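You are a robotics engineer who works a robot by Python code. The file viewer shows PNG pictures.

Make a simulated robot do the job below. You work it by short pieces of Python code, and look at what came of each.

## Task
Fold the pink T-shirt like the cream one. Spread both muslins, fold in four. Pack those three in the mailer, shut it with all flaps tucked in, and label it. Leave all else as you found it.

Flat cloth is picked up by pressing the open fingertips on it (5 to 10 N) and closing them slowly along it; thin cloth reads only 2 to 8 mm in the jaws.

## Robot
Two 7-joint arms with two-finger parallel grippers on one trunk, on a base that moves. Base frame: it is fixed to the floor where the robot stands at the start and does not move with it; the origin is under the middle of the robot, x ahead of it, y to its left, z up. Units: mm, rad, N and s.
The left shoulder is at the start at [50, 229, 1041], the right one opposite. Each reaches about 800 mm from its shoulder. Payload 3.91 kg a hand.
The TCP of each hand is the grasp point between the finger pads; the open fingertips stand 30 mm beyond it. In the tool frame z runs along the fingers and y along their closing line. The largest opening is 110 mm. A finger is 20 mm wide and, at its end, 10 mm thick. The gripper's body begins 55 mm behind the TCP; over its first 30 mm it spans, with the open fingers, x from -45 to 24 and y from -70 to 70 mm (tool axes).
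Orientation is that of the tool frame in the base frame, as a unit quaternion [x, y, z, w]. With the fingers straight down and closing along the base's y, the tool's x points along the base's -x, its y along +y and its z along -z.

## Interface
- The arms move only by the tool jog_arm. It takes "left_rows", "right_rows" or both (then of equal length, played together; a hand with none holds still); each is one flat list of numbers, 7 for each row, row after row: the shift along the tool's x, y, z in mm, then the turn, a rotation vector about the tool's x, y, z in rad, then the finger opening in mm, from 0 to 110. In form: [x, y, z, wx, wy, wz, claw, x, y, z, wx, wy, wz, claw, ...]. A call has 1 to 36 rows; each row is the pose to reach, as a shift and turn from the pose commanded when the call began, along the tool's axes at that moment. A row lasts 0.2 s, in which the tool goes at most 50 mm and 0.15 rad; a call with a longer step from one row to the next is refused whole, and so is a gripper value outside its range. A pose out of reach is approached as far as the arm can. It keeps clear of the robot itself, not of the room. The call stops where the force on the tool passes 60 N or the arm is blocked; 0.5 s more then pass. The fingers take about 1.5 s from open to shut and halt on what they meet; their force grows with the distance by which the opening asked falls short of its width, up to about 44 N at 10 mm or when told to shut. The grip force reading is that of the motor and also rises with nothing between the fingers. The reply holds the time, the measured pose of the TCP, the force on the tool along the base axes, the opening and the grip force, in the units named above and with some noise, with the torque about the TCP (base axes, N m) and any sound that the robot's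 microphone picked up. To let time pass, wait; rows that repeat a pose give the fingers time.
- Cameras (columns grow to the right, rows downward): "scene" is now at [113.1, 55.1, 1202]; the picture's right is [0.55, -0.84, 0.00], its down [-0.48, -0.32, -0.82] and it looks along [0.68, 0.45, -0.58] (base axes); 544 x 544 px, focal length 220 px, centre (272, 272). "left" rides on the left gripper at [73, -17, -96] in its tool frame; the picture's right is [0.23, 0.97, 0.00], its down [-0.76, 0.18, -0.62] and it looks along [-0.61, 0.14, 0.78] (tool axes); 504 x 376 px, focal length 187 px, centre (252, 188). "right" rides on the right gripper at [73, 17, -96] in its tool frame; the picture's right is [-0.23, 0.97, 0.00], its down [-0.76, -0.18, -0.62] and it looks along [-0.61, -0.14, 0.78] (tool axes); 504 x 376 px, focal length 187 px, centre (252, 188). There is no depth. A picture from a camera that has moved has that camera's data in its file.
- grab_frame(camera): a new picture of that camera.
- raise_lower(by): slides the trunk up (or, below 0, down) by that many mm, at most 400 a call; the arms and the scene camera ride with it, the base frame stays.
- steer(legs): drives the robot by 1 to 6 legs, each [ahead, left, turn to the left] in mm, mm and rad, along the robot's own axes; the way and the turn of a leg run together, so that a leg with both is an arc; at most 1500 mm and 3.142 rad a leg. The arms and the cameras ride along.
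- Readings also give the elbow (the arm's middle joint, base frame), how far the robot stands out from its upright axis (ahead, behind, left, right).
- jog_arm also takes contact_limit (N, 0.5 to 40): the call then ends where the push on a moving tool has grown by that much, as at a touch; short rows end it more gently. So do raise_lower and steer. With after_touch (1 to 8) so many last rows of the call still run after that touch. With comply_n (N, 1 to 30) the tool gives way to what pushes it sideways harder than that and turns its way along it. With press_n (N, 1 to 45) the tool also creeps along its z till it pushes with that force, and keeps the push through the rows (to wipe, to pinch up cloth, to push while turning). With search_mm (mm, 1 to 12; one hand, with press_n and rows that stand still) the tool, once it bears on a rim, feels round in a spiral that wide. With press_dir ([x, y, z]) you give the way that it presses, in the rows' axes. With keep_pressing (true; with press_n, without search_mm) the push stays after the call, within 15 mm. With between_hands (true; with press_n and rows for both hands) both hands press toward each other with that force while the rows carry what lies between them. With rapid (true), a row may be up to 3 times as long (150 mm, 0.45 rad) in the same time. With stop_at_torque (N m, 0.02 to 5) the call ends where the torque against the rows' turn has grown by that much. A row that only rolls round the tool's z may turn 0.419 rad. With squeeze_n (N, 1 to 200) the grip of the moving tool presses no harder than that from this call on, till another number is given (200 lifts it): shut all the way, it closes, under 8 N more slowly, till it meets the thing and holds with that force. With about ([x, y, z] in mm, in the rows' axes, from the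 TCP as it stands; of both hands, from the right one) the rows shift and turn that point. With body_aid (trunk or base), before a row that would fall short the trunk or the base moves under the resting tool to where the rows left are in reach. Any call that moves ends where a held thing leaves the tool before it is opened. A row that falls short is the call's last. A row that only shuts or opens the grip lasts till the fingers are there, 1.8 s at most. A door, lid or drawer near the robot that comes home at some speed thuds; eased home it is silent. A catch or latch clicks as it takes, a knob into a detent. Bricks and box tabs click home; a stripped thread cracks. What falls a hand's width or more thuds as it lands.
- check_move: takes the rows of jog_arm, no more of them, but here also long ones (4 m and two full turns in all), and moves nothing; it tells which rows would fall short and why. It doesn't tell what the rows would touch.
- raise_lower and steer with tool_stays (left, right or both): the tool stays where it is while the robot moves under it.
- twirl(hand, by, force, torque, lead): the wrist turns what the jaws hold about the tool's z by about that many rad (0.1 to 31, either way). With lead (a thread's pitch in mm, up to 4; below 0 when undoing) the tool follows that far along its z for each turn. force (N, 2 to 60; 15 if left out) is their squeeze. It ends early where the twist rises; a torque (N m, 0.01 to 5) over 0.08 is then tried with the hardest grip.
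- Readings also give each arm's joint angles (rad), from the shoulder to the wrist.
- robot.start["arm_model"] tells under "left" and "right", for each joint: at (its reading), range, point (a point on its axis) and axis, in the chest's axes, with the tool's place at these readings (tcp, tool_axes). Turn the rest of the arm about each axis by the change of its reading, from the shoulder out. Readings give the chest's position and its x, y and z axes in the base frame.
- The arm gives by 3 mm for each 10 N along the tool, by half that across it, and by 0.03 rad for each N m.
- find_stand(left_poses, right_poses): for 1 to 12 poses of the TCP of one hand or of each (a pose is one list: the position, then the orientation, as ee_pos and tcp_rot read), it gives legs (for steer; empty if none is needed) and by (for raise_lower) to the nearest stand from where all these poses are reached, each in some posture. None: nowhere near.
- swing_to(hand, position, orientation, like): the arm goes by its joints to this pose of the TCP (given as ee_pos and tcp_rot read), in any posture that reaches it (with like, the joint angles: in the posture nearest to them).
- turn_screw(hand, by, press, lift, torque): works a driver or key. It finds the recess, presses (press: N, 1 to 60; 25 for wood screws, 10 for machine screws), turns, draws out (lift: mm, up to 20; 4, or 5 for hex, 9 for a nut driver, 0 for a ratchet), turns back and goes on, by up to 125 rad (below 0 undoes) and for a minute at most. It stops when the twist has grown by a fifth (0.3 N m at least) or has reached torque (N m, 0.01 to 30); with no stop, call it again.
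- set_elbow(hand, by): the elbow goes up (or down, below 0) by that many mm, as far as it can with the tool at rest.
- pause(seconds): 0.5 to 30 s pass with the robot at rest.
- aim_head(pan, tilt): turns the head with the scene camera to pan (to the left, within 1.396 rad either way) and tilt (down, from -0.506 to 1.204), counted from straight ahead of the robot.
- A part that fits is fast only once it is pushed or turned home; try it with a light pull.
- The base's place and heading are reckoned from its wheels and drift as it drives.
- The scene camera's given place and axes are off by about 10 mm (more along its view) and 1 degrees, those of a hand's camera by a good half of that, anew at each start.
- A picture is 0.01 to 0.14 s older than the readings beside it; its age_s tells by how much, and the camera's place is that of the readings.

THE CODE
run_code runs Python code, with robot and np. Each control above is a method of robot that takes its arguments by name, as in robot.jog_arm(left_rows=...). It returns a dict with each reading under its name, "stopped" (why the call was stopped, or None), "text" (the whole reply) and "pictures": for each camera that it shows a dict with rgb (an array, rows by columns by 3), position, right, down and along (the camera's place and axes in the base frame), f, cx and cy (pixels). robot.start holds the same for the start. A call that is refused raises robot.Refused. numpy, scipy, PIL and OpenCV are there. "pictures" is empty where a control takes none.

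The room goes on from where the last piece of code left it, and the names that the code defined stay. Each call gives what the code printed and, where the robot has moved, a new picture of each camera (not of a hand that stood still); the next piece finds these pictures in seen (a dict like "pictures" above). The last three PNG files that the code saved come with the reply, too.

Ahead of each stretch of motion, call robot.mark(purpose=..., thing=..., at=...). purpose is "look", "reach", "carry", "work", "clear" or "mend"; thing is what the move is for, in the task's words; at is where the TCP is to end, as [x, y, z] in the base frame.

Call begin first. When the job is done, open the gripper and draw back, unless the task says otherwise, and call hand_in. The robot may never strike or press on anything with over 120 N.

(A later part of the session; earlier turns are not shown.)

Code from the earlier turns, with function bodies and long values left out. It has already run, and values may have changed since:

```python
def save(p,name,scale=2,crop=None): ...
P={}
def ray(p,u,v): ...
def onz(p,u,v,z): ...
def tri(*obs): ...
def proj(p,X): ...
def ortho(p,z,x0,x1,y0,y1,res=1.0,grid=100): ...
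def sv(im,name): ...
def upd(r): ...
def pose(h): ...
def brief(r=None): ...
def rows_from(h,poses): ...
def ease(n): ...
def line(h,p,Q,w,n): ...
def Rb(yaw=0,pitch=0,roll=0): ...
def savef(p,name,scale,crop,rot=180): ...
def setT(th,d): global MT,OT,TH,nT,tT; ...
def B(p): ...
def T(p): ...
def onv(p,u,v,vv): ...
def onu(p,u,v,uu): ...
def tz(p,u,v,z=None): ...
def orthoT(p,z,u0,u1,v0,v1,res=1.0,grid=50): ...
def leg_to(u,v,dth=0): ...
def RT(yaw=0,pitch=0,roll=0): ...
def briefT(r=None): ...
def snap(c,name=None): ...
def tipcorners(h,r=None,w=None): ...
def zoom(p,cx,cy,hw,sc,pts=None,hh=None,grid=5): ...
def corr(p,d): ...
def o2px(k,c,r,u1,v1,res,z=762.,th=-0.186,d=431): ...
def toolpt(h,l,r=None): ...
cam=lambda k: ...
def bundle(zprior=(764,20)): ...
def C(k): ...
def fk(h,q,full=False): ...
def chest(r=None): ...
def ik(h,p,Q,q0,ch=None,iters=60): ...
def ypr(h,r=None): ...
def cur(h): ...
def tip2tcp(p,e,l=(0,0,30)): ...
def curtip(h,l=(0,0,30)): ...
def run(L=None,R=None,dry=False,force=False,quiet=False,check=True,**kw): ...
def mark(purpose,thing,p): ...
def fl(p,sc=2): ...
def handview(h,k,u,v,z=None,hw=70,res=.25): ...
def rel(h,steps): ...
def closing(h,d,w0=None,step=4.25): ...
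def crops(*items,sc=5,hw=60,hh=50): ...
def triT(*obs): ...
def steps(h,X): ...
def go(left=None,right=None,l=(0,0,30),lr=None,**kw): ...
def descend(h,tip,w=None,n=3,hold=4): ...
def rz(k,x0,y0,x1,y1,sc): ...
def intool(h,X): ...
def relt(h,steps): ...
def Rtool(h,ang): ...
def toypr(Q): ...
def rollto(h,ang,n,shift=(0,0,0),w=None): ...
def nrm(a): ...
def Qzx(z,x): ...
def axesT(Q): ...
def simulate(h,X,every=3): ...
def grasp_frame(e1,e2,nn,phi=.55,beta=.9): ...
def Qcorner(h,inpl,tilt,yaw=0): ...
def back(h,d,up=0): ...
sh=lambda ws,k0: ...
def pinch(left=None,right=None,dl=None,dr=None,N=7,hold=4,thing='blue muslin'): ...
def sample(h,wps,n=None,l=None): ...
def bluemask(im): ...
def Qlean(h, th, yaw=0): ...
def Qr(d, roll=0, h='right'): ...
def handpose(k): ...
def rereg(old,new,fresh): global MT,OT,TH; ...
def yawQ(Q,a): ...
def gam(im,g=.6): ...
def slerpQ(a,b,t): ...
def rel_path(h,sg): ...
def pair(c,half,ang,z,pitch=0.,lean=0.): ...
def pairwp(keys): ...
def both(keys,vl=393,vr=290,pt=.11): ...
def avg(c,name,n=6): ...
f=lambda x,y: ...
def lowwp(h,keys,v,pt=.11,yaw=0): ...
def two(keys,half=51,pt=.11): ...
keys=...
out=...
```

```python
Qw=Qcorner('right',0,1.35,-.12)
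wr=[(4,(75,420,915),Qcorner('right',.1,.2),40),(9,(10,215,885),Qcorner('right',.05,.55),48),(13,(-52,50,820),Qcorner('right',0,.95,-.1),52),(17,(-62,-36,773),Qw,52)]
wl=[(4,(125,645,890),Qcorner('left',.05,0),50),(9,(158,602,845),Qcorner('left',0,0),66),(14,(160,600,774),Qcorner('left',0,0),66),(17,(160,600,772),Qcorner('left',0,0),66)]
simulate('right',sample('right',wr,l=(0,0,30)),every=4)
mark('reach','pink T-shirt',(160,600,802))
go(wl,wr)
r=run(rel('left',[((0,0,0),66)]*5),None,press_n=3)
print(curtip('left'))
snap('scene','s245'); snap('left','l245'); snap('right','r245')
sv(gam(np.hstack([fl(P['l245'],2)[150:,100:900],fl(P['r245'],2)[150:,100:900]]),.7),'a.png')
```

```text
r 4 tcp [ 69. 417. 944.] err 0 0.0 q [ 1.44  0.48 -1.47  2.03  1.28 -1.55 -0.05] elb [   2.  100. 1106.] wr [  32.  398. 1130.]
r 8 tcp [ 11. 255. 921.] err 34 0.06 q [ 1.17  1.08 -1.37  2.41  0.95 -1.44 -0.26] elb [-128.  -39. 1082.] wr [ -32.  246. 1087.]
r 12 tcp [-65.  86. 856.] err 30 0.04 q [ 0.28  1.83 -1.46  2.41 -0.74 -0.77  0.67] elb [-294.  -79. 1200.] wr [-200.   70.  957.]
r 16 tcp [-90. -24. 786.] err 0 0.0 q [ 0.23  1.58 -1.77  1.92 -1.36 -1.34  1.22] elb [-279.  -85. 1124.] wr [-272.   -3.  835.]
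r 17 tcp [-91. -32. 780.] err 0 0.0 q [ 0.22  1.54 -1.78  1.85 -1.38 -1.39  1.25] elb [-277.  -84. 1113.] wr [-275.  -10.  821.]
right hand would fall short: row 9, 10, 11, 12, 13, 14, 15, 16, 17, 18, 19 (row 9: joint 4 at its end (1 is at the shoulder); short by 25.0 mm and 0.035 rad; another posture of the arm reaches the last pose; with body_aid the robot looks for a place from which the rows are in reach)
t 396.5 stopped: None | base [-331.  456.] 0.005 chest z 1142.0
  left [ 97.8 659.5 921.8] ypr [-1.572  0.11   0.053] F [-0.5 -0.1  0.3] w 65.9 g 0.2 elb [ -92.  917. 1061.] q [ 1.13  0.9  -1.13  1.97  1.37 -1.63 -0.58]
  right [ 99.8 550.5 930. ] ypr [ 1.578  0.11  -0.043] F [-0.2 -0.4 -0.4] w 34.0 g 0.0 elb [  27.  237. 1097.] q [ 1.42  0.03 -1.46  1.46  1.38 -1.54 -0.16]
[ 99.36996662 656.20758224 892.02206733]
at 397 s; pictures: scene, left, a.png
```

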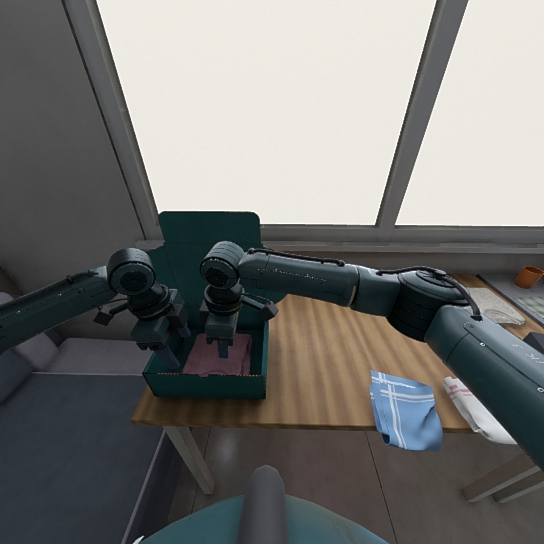

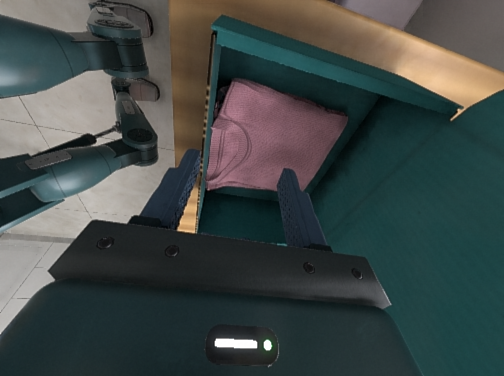

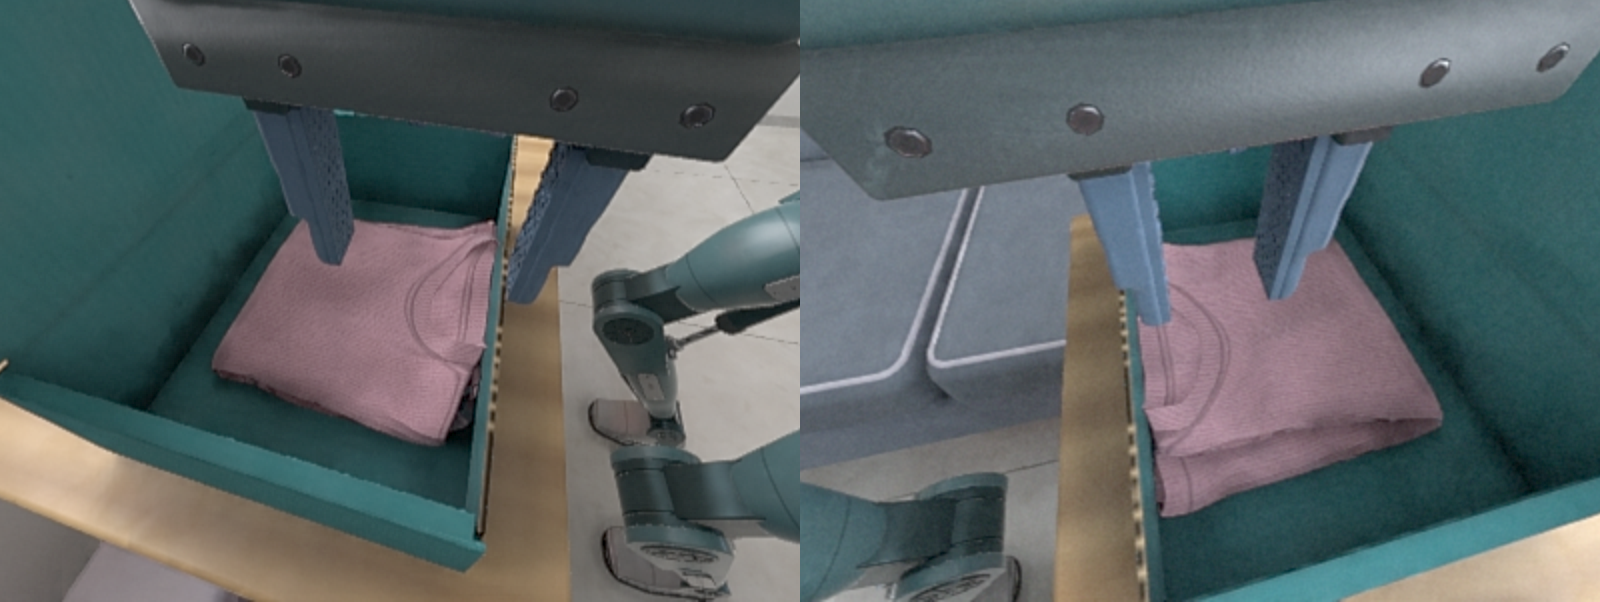

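```python
wr=[(4,(95,410,905),Qcorner('right',.1,.1),40),(8,(80,220,870),Qcorner('right',.1,.25),48),(12,(10,30,830),Qcorner('right',.05,.65,-.05),52),(15,(-50,-30,795),Qcorner('right',0,1.1,-.1),52),(17,(-60,-36,772),Qw,52)]
wl=[(4,(135,640,880),Qcorner('left',.05,0),66),(9,(158,602,835),Qcorner('left',0,0),66),(14,(160,600,776),Qcorner('left',0,0),66),(17,(160,600,772),Qcorner('left',0,0),66)]
mark('reach','pink T-shirt',(160,600,802))
r=go(wl,wr)
if r:
    r=run(rel('left',[((0,0,0),66)]*5),None,press_n=3)
    print(curtip('left'))
    snap('scene','s245'); snap('left','l245'); snap('right','r245')
    sv(gam(np.hstack([fl(P['l245'],2)[150:,100:900],fl(P['r245'],2)[150:,100:900]]),.7),'a.png')
```

```text
t 402.3 stopped: None | base [-331.  456.] 0.005 chest z 1142.2
  left [160.1 600.  802.4] ypr [-1.577  0.006  0.001] F [-0.3 -0.3  1. ] w 65.9 g 0.1 elb [ -37.  826. 1012.] q [ 1.06  0.54 -1.3   1.5   1.14 -1.53 -0.67]
  right [-90.1 -31.9 776.9] ypr [ 1.452  0.    -1.359] F [-0.  -0.4 -0.4] w 52.0 g 0.2 elb [-259.  -83. 1109.] q [ 0.98  1.49 -2.59  1.84 -1.34 -1.46  1.27]
t 403.8 stopped: None | base [-331.  456.] 0.005 chest z 1142.2
  left [160.1 600.  800.7] ypr [-1.577  0.006  0.001] F [ 0.  -0.1  2.1] w 65.9 g 0.1 elb [ -38.  826. 1011.] q [ 1.06  0.54 -1.3   1.5   1.14 -1.52 -0.67]
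  right [-89.9 -31.7 777. ] ypr [ 1.448 -0.003 -1.355] F [-0.3 -0.3 -0.3] w 52.0 g 0.0 elb [-260.  -83. 1109.] q [ 0.98  1.49 -2.58  1.84 -1.33 -1.45  1.26]
[160.10704623 599.85985631 770.70048001]
at 404 s; pictures: scene, right, left, a.png
```

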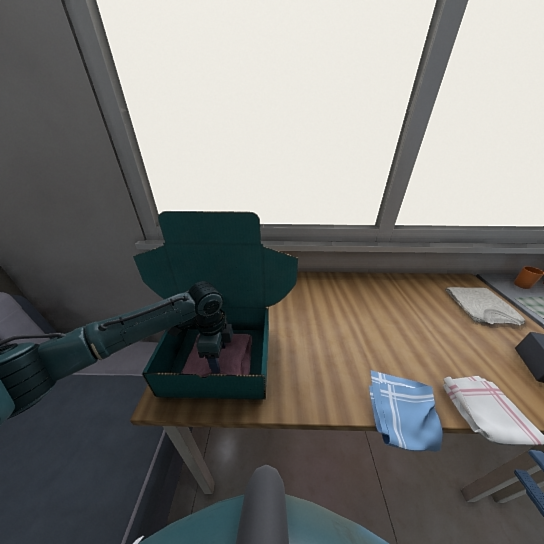

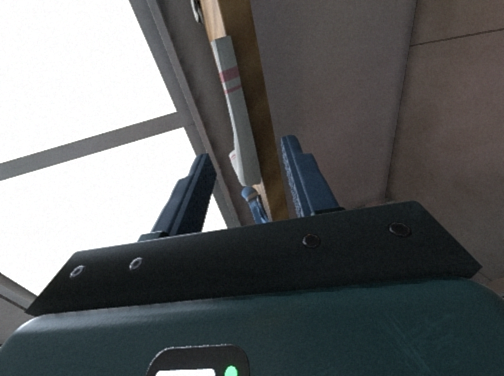

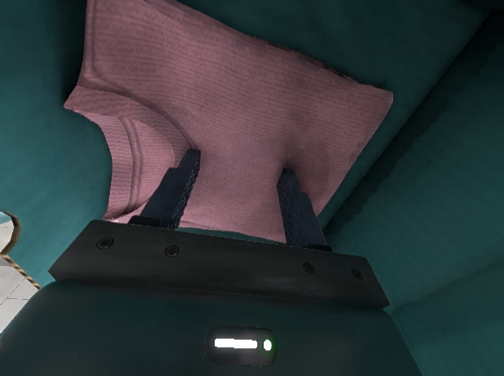

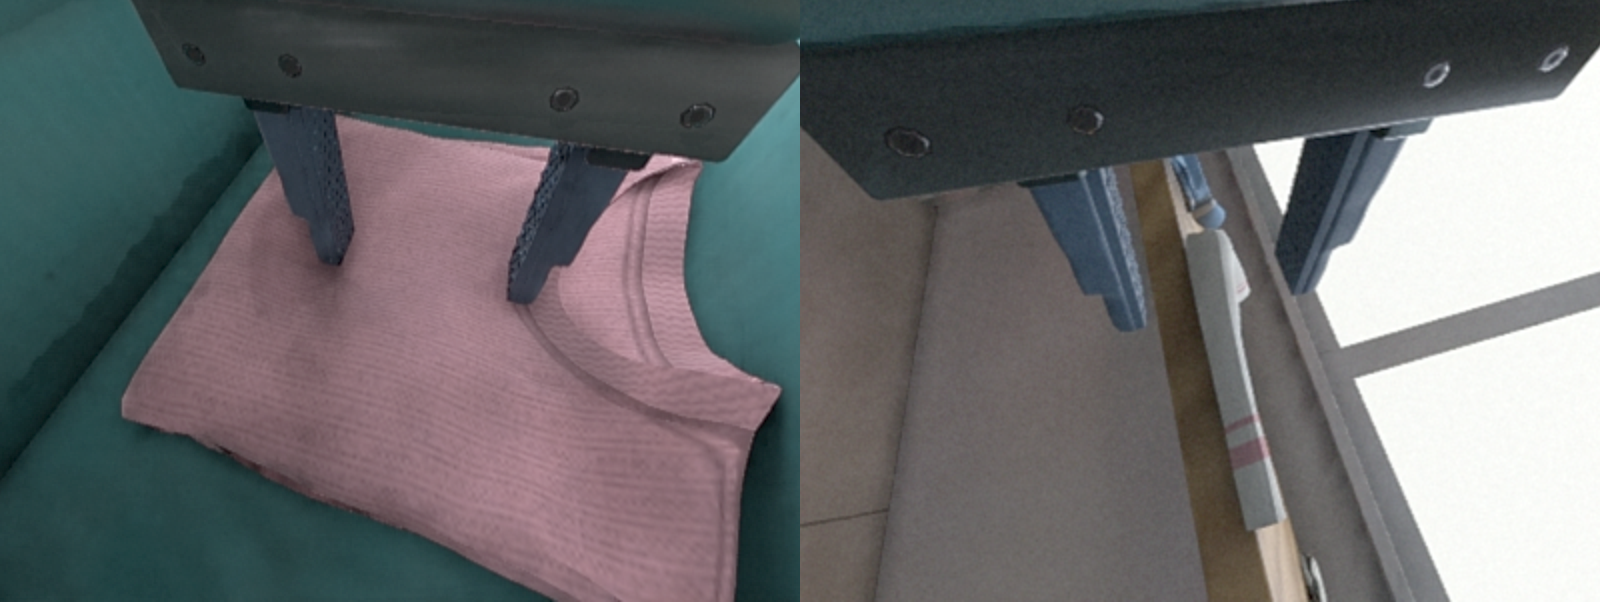

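```python
for px in [(222,39),(229,100),(246,184),(238,120)]: print(px,onu(C('r245'),*px,-27).round())
for px in [(232,0),(258,100),(272,200)]: print('edge low',tz(C('r245'),*px,734).round())
mark('work','pink T-shirt',(181,600,800))
run(rel('left',[((21*t,0,-.5),66) for t in ease(5)]),None)
snap('scene','s246'); snap('left','l246')
sv(gam(np.hstack([orthoT(C('l245'),770,40,300,500,720,.4,20),orthoT(C('l246'),770,40,300,500,720,.4,20)]),.6),'a.png')
sv(gam(np.hstack([zoom(P['s245'],205,350,70,5),zoom(P['s246'],205,350,70,5)]),.6),'b.png')
```

```text
(222, 39) [ -27. -110.  762.]
(229, 100) [-27. -72. 769.]
(246, 184) [-27.   5. 776.]
(238, 120) [-27. -56. 767.]
edge low [  63. -151.  734.]
edge low [ 40. -58. 734.]
edge low [119. 139. 734.]
t 405.2 stopped: None | base [-331.  456.] 0.005 chest z 1142.2
  left [180.4 599.  800. ] ypr [-1.577  0.007 -0.003] F [-1.6 -0.3  3. ] w 65.9 g 0.0 elb [ -30.  813. 1013.] q [ 1.08  0.49 -1.3   1.39  1.15 -1.52 -0.73]
  right [-89.9 -31.7 777. ] ypr [ 1.448 -0.003 -1.355] F [-0.2 -0.4 -0.5] w 52.0 g 0.1 elb [-260.  -83. 1109.] q [ 0.98  1.49 -2.58  1.84 -1.33 -1.45  1.26]
at 405 s; pictures: scene, left, a.png, b.png
```

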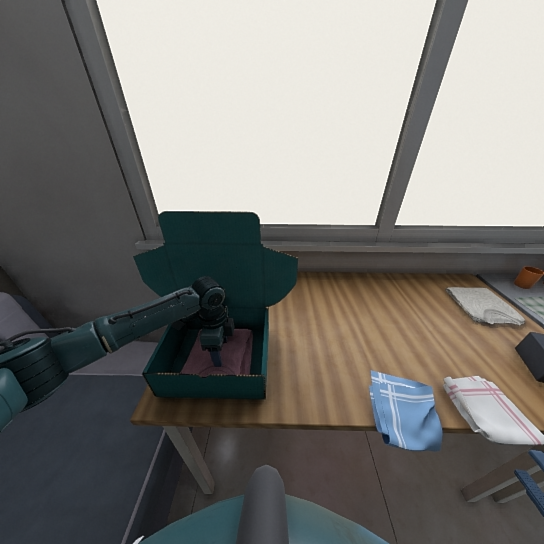

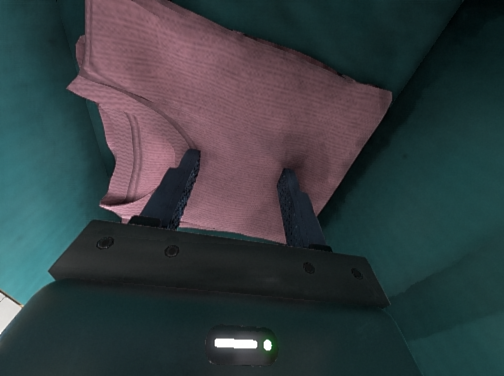

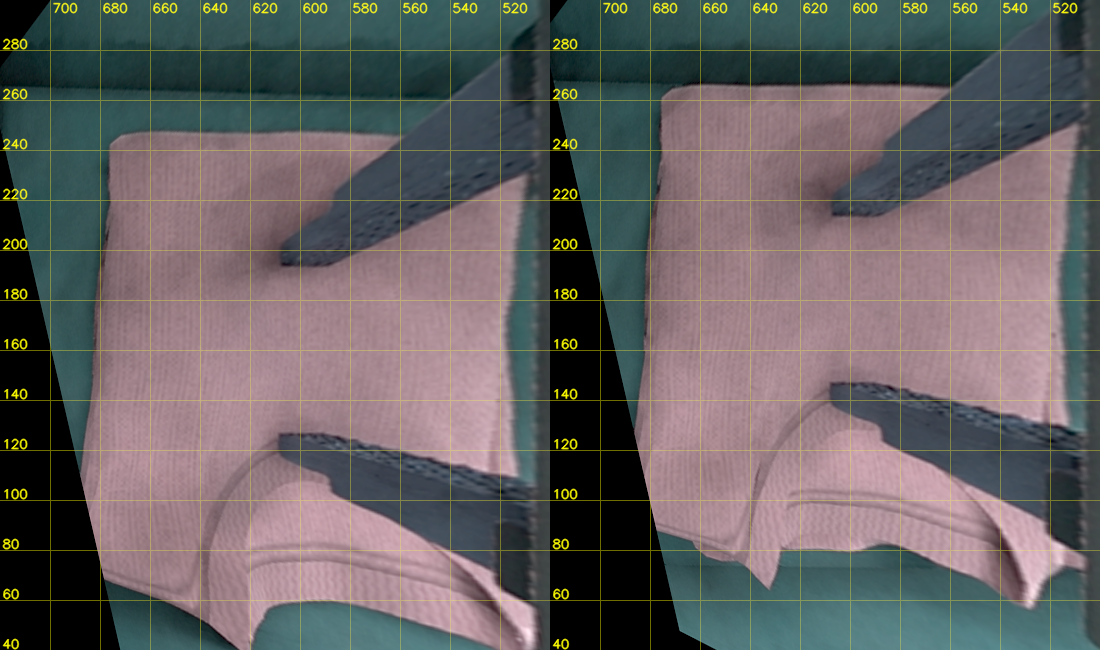

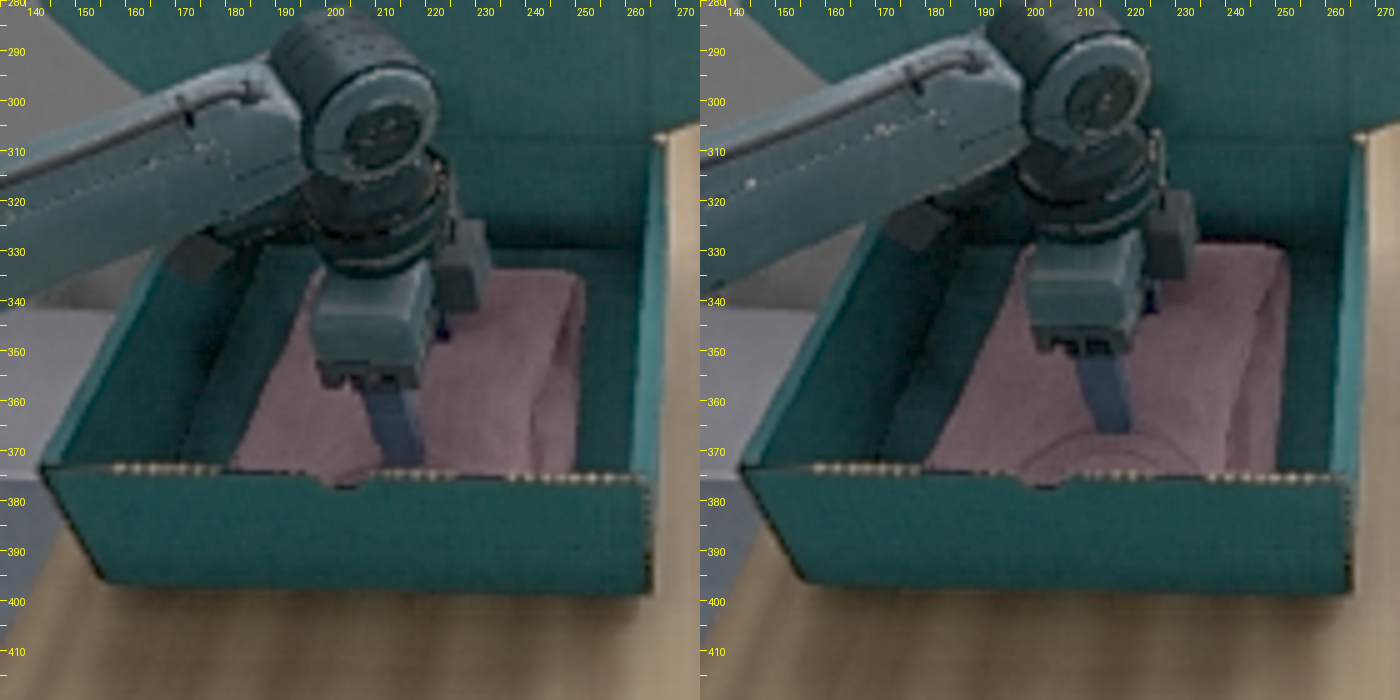

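```python
wl=[(3,(180,600,815),Qcorner('left',0,0),66),(6,(160,630,900),Qcorner('left',.1,.1),50),(10,(60,770,950),Qcorner('left',.3,.3),30)]
wr=[(3,(-14,-42,767),Qw,46),(5,(-4,-43,766),Qw,34),(7,(-3,-43,766),Qw,12),(8,(-3,-43,767),Qw,0),(10,(-2,-43,770),Qw,0)]
mark('reach','white muslin',(-31,-40,776))
r=go(wl,wr)
snap('scene','s247'); snap('left','l247'); snap('right','r247')
sv(gam(rz('r247',170,0,330,235,4),.6),'a.png'); sv(gam(orthoT(C('l247'),772,40,300,460,740,.4,20),.6),'b.png')
```

```text
t 408.3 stopped: None | base [-331.  456.] 0.005 chest z 1141.5
  left [ 50.5 777.7 977.6] ypr [-1.662  0.279  0.316] F [-0.3 -0.4  0.3] w 30.4 g 0.1 elb [-258.  993. 1139.] q [ 0.92  1.55 -0.88  2.19  1.66 -1.2  -1.  ]
  right [-31.4 -39.2 775.6] ypr [ 1.453  0.007 -1.349] F [-1.4 -0.6  0.2] w 3.9 g 6.8 elb [-263.  -82. 1107.] q [ 0.75  1.51 -2.16  1.8  -1.31 -1.24  1.26]
at 408 s; pictures: scene, right, left, a.png, b.png
```

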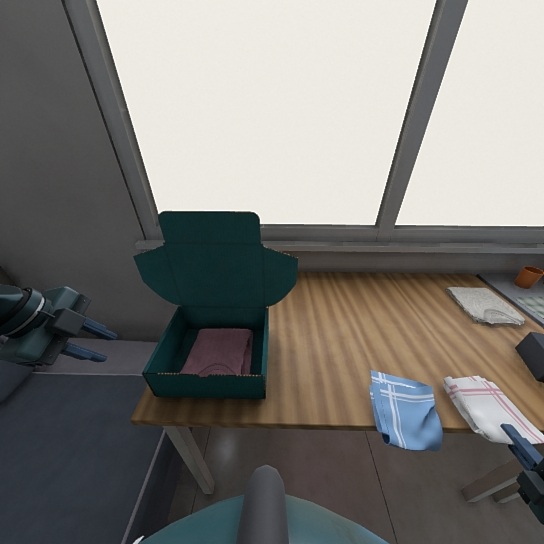

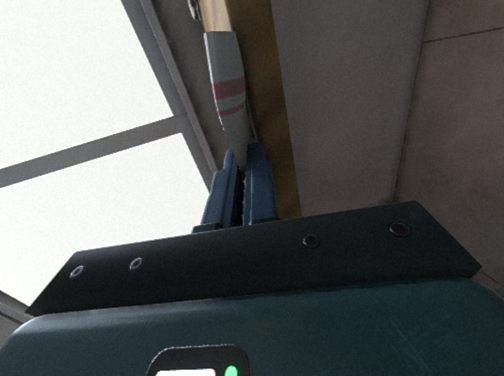

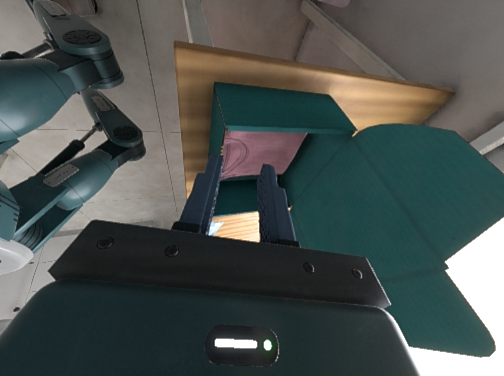

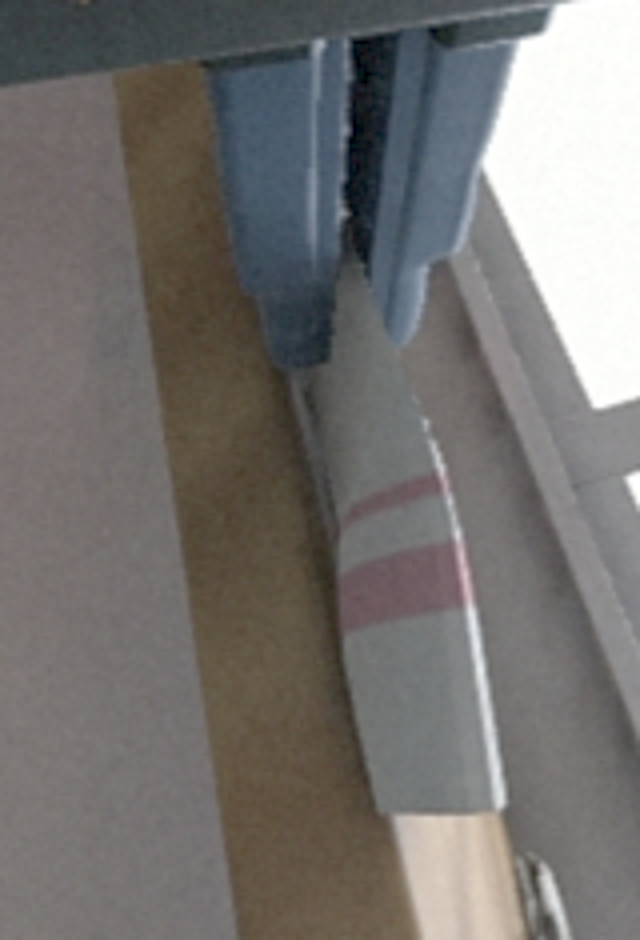

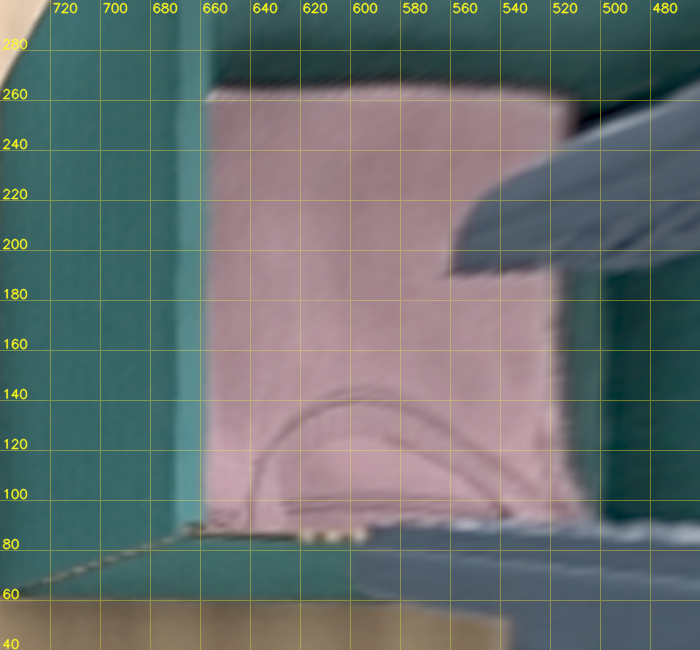

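```python
def one(keys,h='right',ip=-.08): return [(k,(u,v,z),Qcorner(h,ip,ln),w) for k,u,v,z,ln,w in keys]
wr=one([(3,20,-42,815,1.15,0),(7,100,10,900,.75,0),(11,150,150,965,.55,0),(16,170,360,1005,.55,0),(20,190,520,1005,.58,0),(23,212,598,975,.6,0)])
mark('carry','white muslin',(195,598,1000))
simulate('right',sample('right',wr,l=(0,0,30)),every=4)
r=go(None,wr)
if r:
    snap('scene','s248'); snap('left','l248'); snap('right','r248')
    sv(gam(np.hstack([fl(P['l248'],2),fl(P['r248'],2)]),.7)[150:],'a.png'); sv(gam(zoom(P['s248'],215,320,80,6),.6),'b.png')
```

```text
r 4 tcp [ 10. -35. 850.] err 0 0.0 q [ 0.91  1.84 -1.85  2.1  -0.96 -0.52  0.85] elb [-335.  -78. 1177.] wr [-155.  -20.  943.]
r 8 tcp [ 96.  38. 942.] err 0 0.0 q [-0.16  2.02 -0.31  2.19  0.82 -0.54 -0.32] elb [-240.  -57. 1265.] wr [ -23.   53. 1089.]
r 12 tcp [ 140.  192. 1002.] err 0 0.0 q [-0.57  2.45  0.39  2.16  1.34 -0.74 -0.19] elb [-133.   34. 1337.] wr [  41.  207. 1163.]
r 16 tcp [ 154.  362. 1030.] err 41 0.08 q [-1.05  2.47  1.19  2.09  1.32 -1.24 -0.1 ] elb [ -56.   47. 1261.] wr [  40.  325. 1199.]
r 20 tcp [ 174.  522. 1030.] err 159 0.29 q [-1.05  2.47  1.24  2.14  1.3  -1.08 -0.06] elb [ -56.   47. 1262.] wr [  24.  332. 1209.]
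r 23 tcp [ 195.  600. 1000.] err 229 0.43 q [-1.05  2.47  1.22  2.02  1.38 -0.9  -0.15] elb [ -56.   47. 1261.] wr [  56.  322. 1216.]
t 413.9 stopped: None | base [-331.  456.] 0.005 chest z 1142.0
  left [ 50.8 777.9 977.3] ypr [-1.66   0.278  0.314] F [-0.9 -0.2  0.4] w 30.4 g 0.1 elb [-257.  993. 1139.] q [ 0.92  1.55 -0.88  2.19  1.65 -1.2  -1.  ]
  right [195.4 600.8 998.5] ypr [ 1.526 -0.066 -0.6  ] F [-0.2 -0.1 -0.6] w 3.9 g 6.0 elb [  14.  326. 1130.] q [ 1.52 -0.26 -1.46  1.13  0.87 -1.62 -0.2 ]
at 414 s; pictures: scene, right, b.png
```

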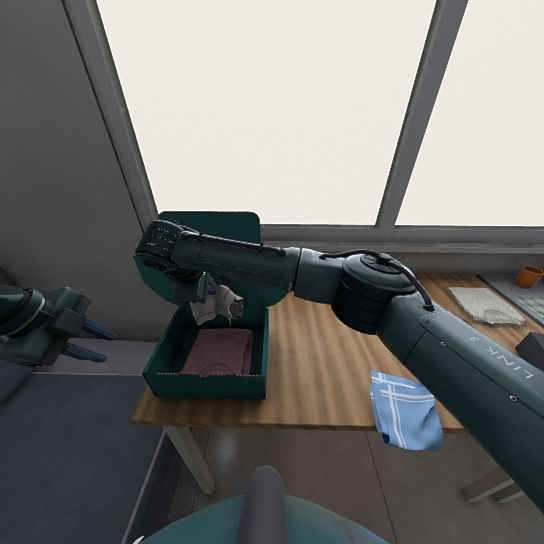

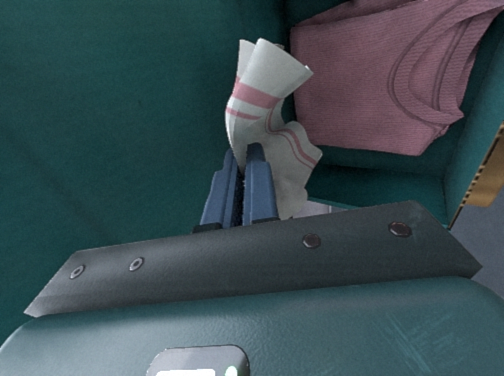

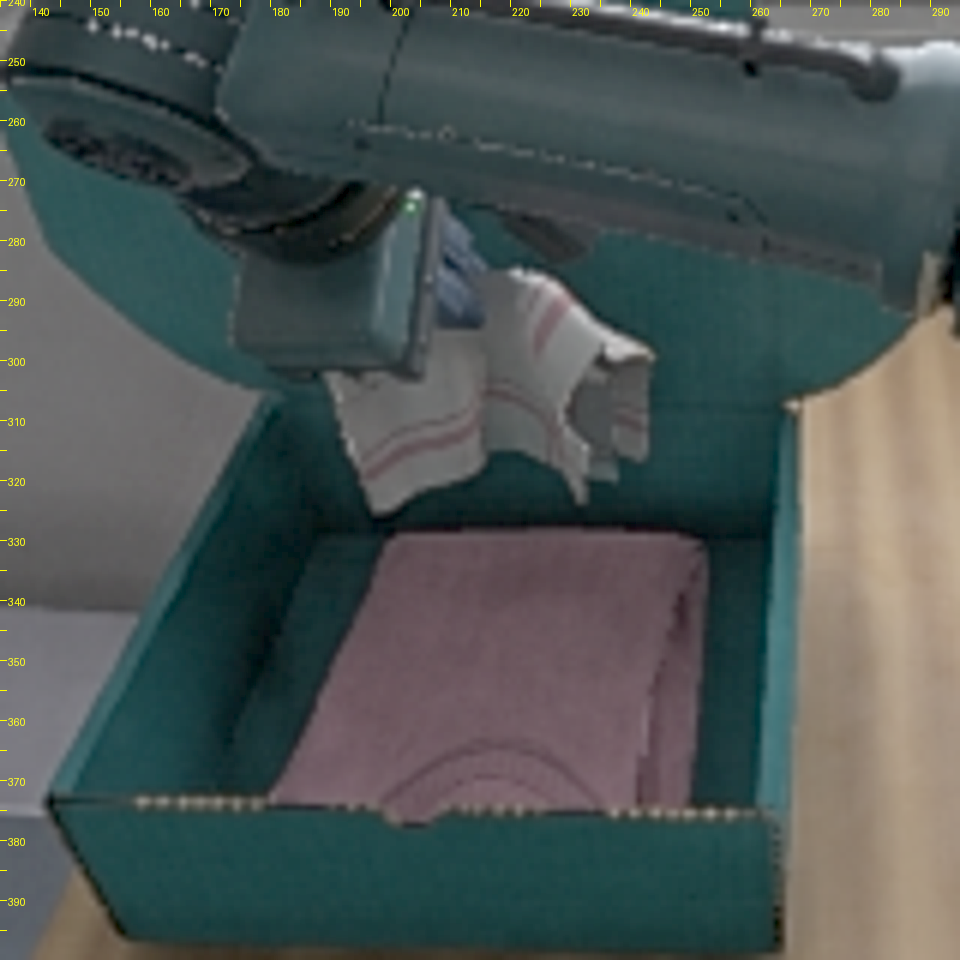

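```python
avg('left','l249',3); avg('right','r249',3); avg('scene','s249',3)
sv(gam(rz('r249',190,20,350,230,5),.7),'a.png'); sv(gam(fl(P['l249'],2),.7),'c.png'); sv(gam(zoom(P['s249'],215,305,35,13),.6),'b.png')
```

```text
at 414 s; pictures: a.png, c.png, b.png
```

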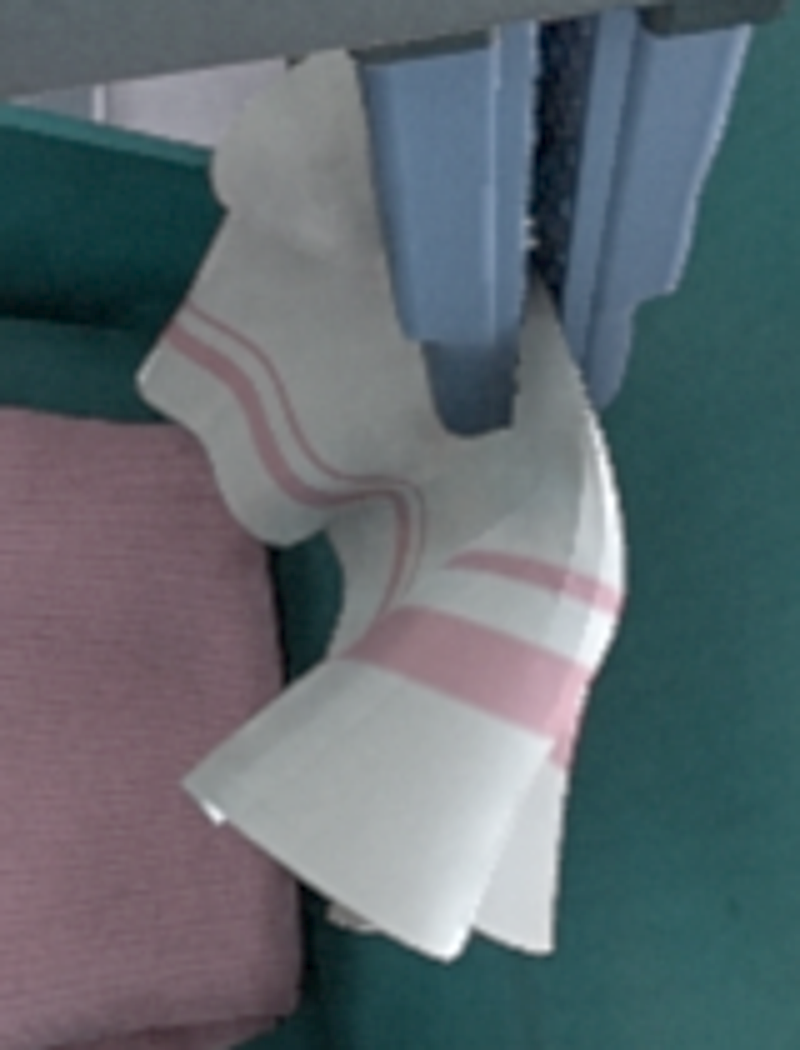

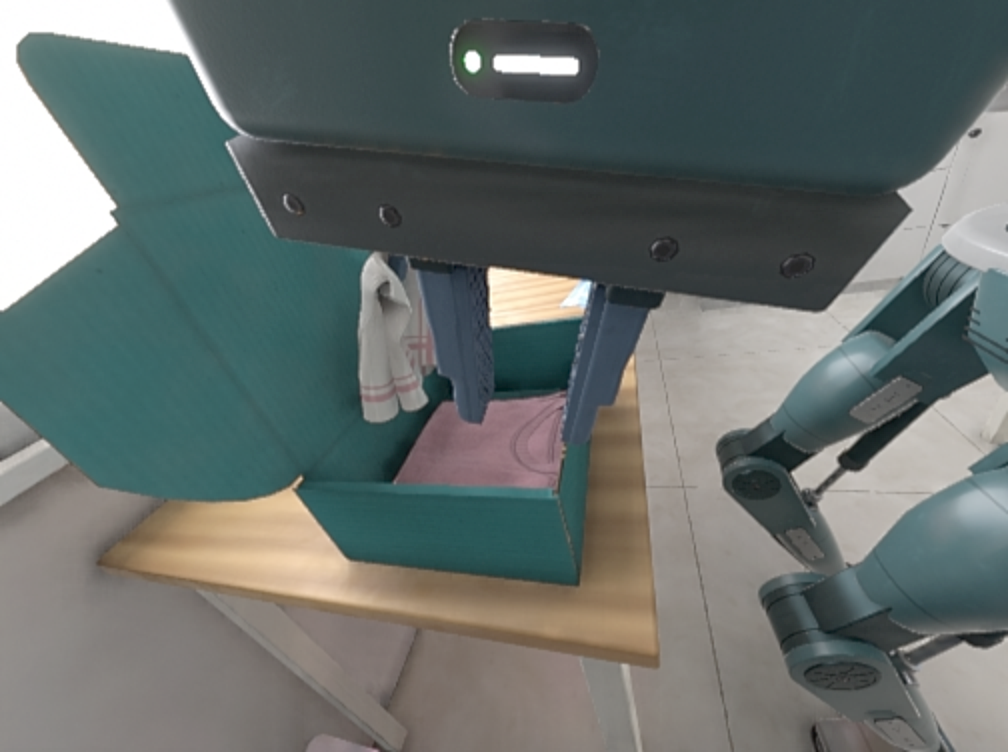

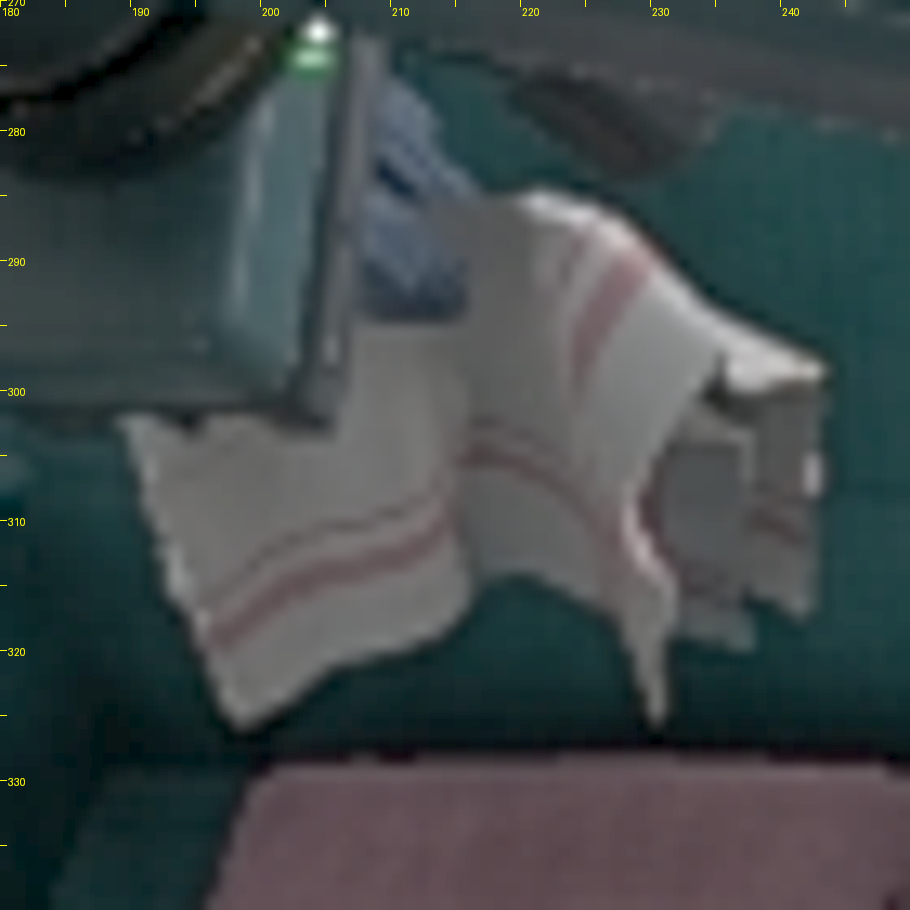

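```python
print('left low',triT(('s249',198.5,326.5),('r249',322.4,154.4)))
print('right near low',triT(('s249',230.5,326),('r249',306.4,65.6)))
print('right top near',triT(('s249',228.5,309),('r249',313.4,73.6)))
print('far right low',triT(('s249',242,317.5),('r249',284,48)))
print('wave',triT(('s249',214,318),('r249',296,121)))
print('fold end',triT(('s249',243,298),('r249',240,40)))
print(curtip('right'))
```

```text
left low (array([196.2, 651.8, 858.3]), [0.8, 0.8])
right near low (array([214.6, 564.2, 842.4]), [6.0, 6.0])
right top near (array([170.3, 556. , 947.5]), [0.2, 0.2])
far right low (array([234.9, 539.1, 852.6]), [0.7, 0.7])
wave (array([227.6, 614.3, 856.8]), [2.5, 2.5])
fold end (array([225.7, 529. , 933.9]), [0.8, 0.8])
[212.26598707 598.39584498 973.80170732]
at 414 s; pictures: none, as the robot has not moved
```

```python
wr=one([(3,228,585,912,.55,0),(5,212,588,888,.5,0),(8,178,600,856,.38,0),(11,146,612,820,.22,0),(14,122,618,795,.08,0)],ip=-.04)
mark('carry','white muslin',(120,619,825))
r=go(None,wr)
if r:
    avg('left','l250',3); avg('right','r250',3); avg('scene','s250',3)
    sv(gam(rz('r250',70,20,350,235,4),.6),'a.png'); sv(gam(zoom(P['s250'],210,345,50,10),.6),'b.png')
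```

```text
t 417.4 stopped: None | base [-331.  456.] 0.005 chest z 1142.7
  left [ 50.7 778.1 977.3] ypr [-1.66   0.278  0.314] F [-0.9 -0.4  0.4] w 30.4 g 0.1 elb [-257.  993. 1140.] q [ 0.92  1.55 -0.88  2.19  1.65 -1.2  -1.  ]
  right [120.6 618.8 825.1] ypr [ 1.567 -0.04  -0.078] F [ 0.3 -0.3  0.3] w 4.1 g 7.7 elb [ -17.  353. 1039.] q [ 1.19 -0.36 -1.46  0.86  1.06 -1.53 -0.35]
at 418 s; pictures: scene, right, a.png, b.png
```

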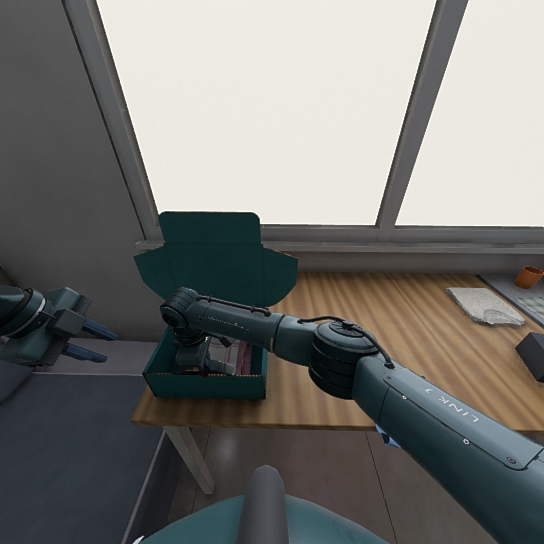

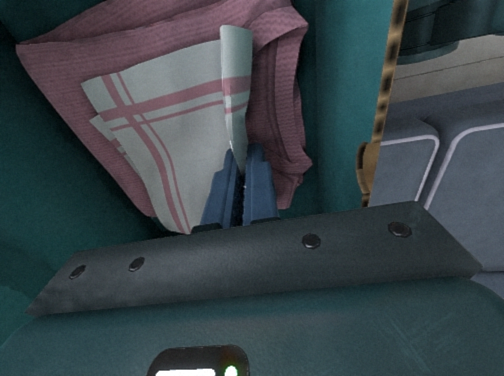

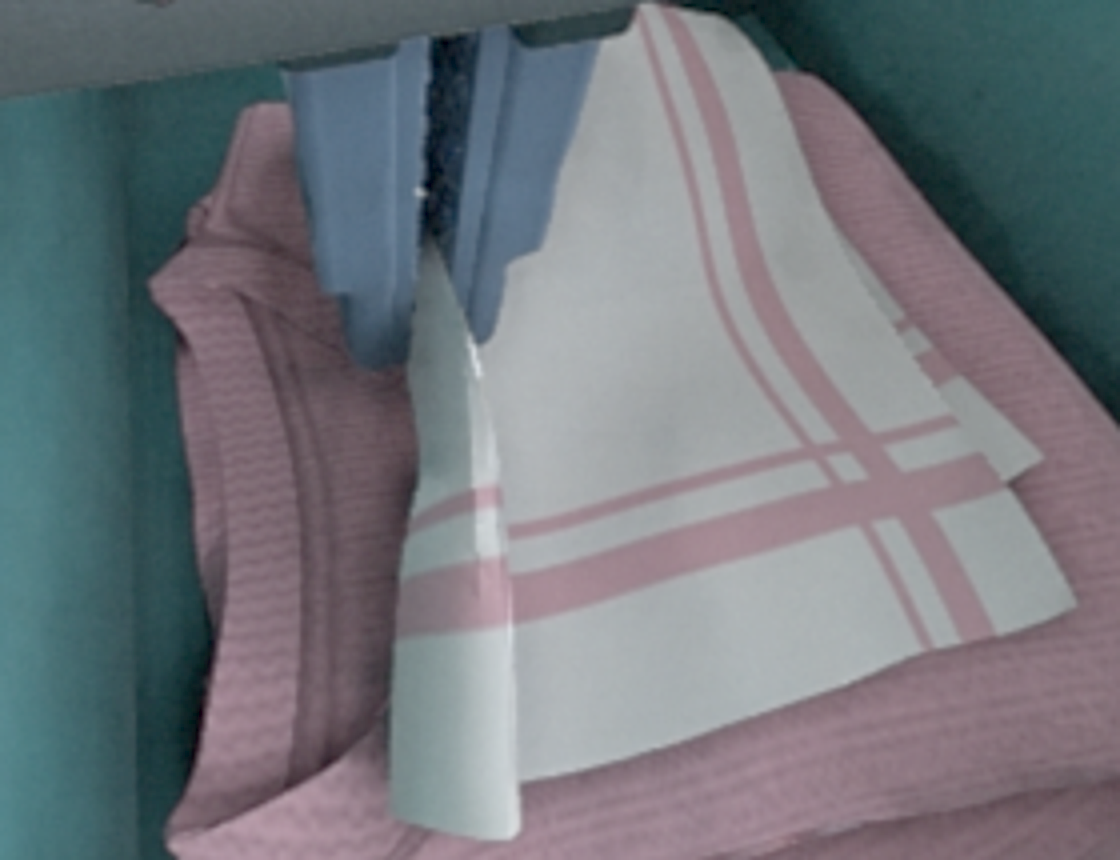

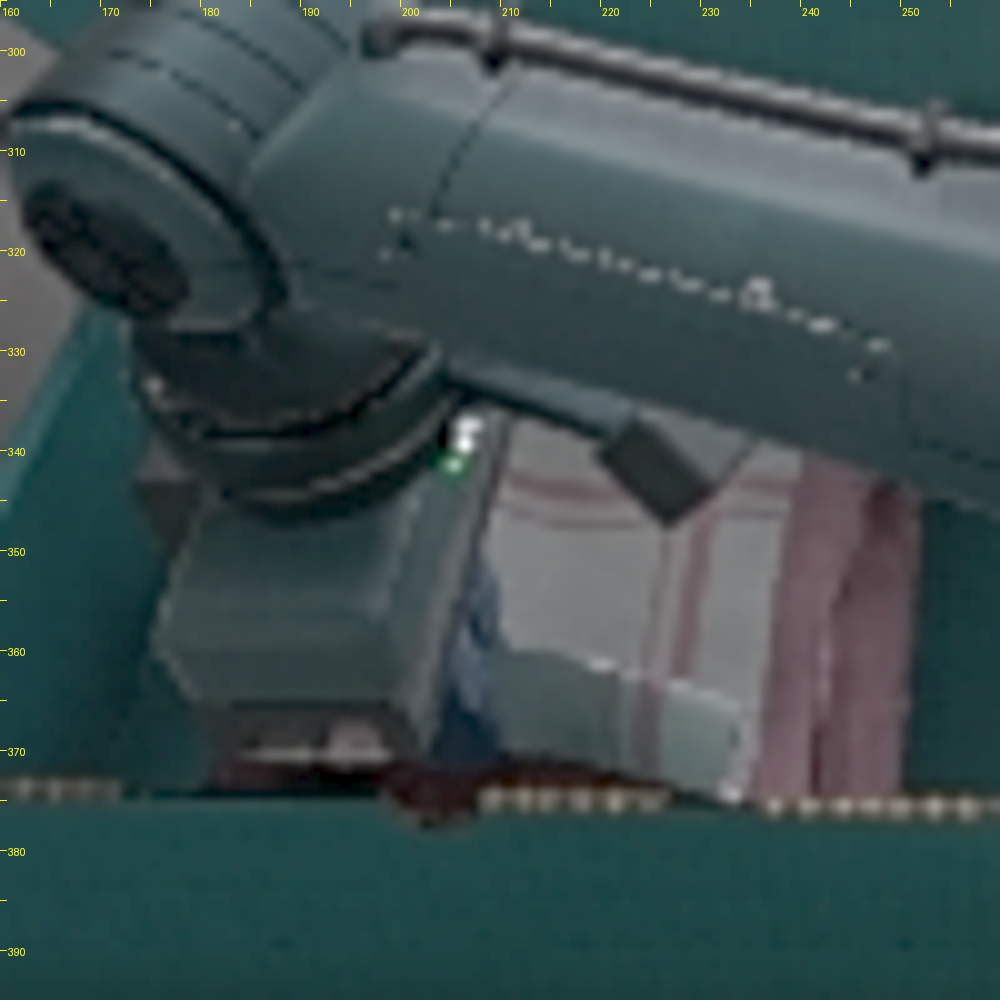

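```python
import inspect
briefT()
snap('scene','s200'); snap('right','r200'); snap('left','l200')
sv(zoom(P['s200'],272,272,272,2),'a.png'); sv(fl(P['r200'],2),'b.png'); sv(fl(P['l200'],2),'c.png')
```

```text
t 417.4 stopped: None | base [-331.  456.] 0.005 chest z 1142.7
  left [ 50.7 778.1 977.3] ypr [-1.66   0.278  0.314] F [-0.9 -0.4  0.4] w 30.4 g 0.1 elb [-257.  993. 1140.] q [ 0.92  1.55 -0.88  2.19  1.65 -1.2  -1.  ]
  right [120.6 618.8 825.1] ypr [ 1.567 -0.04  -0.078] F [ 0.3 -0.3  0.3] w 4.1 g 7.7 elb [ -17.  353. 1039.] q [ 1.19 -0.36 -1.46  0.86  1.06 -1.53 -0.35]
at 418 s; pictures: a.png, b.png, c.png
```

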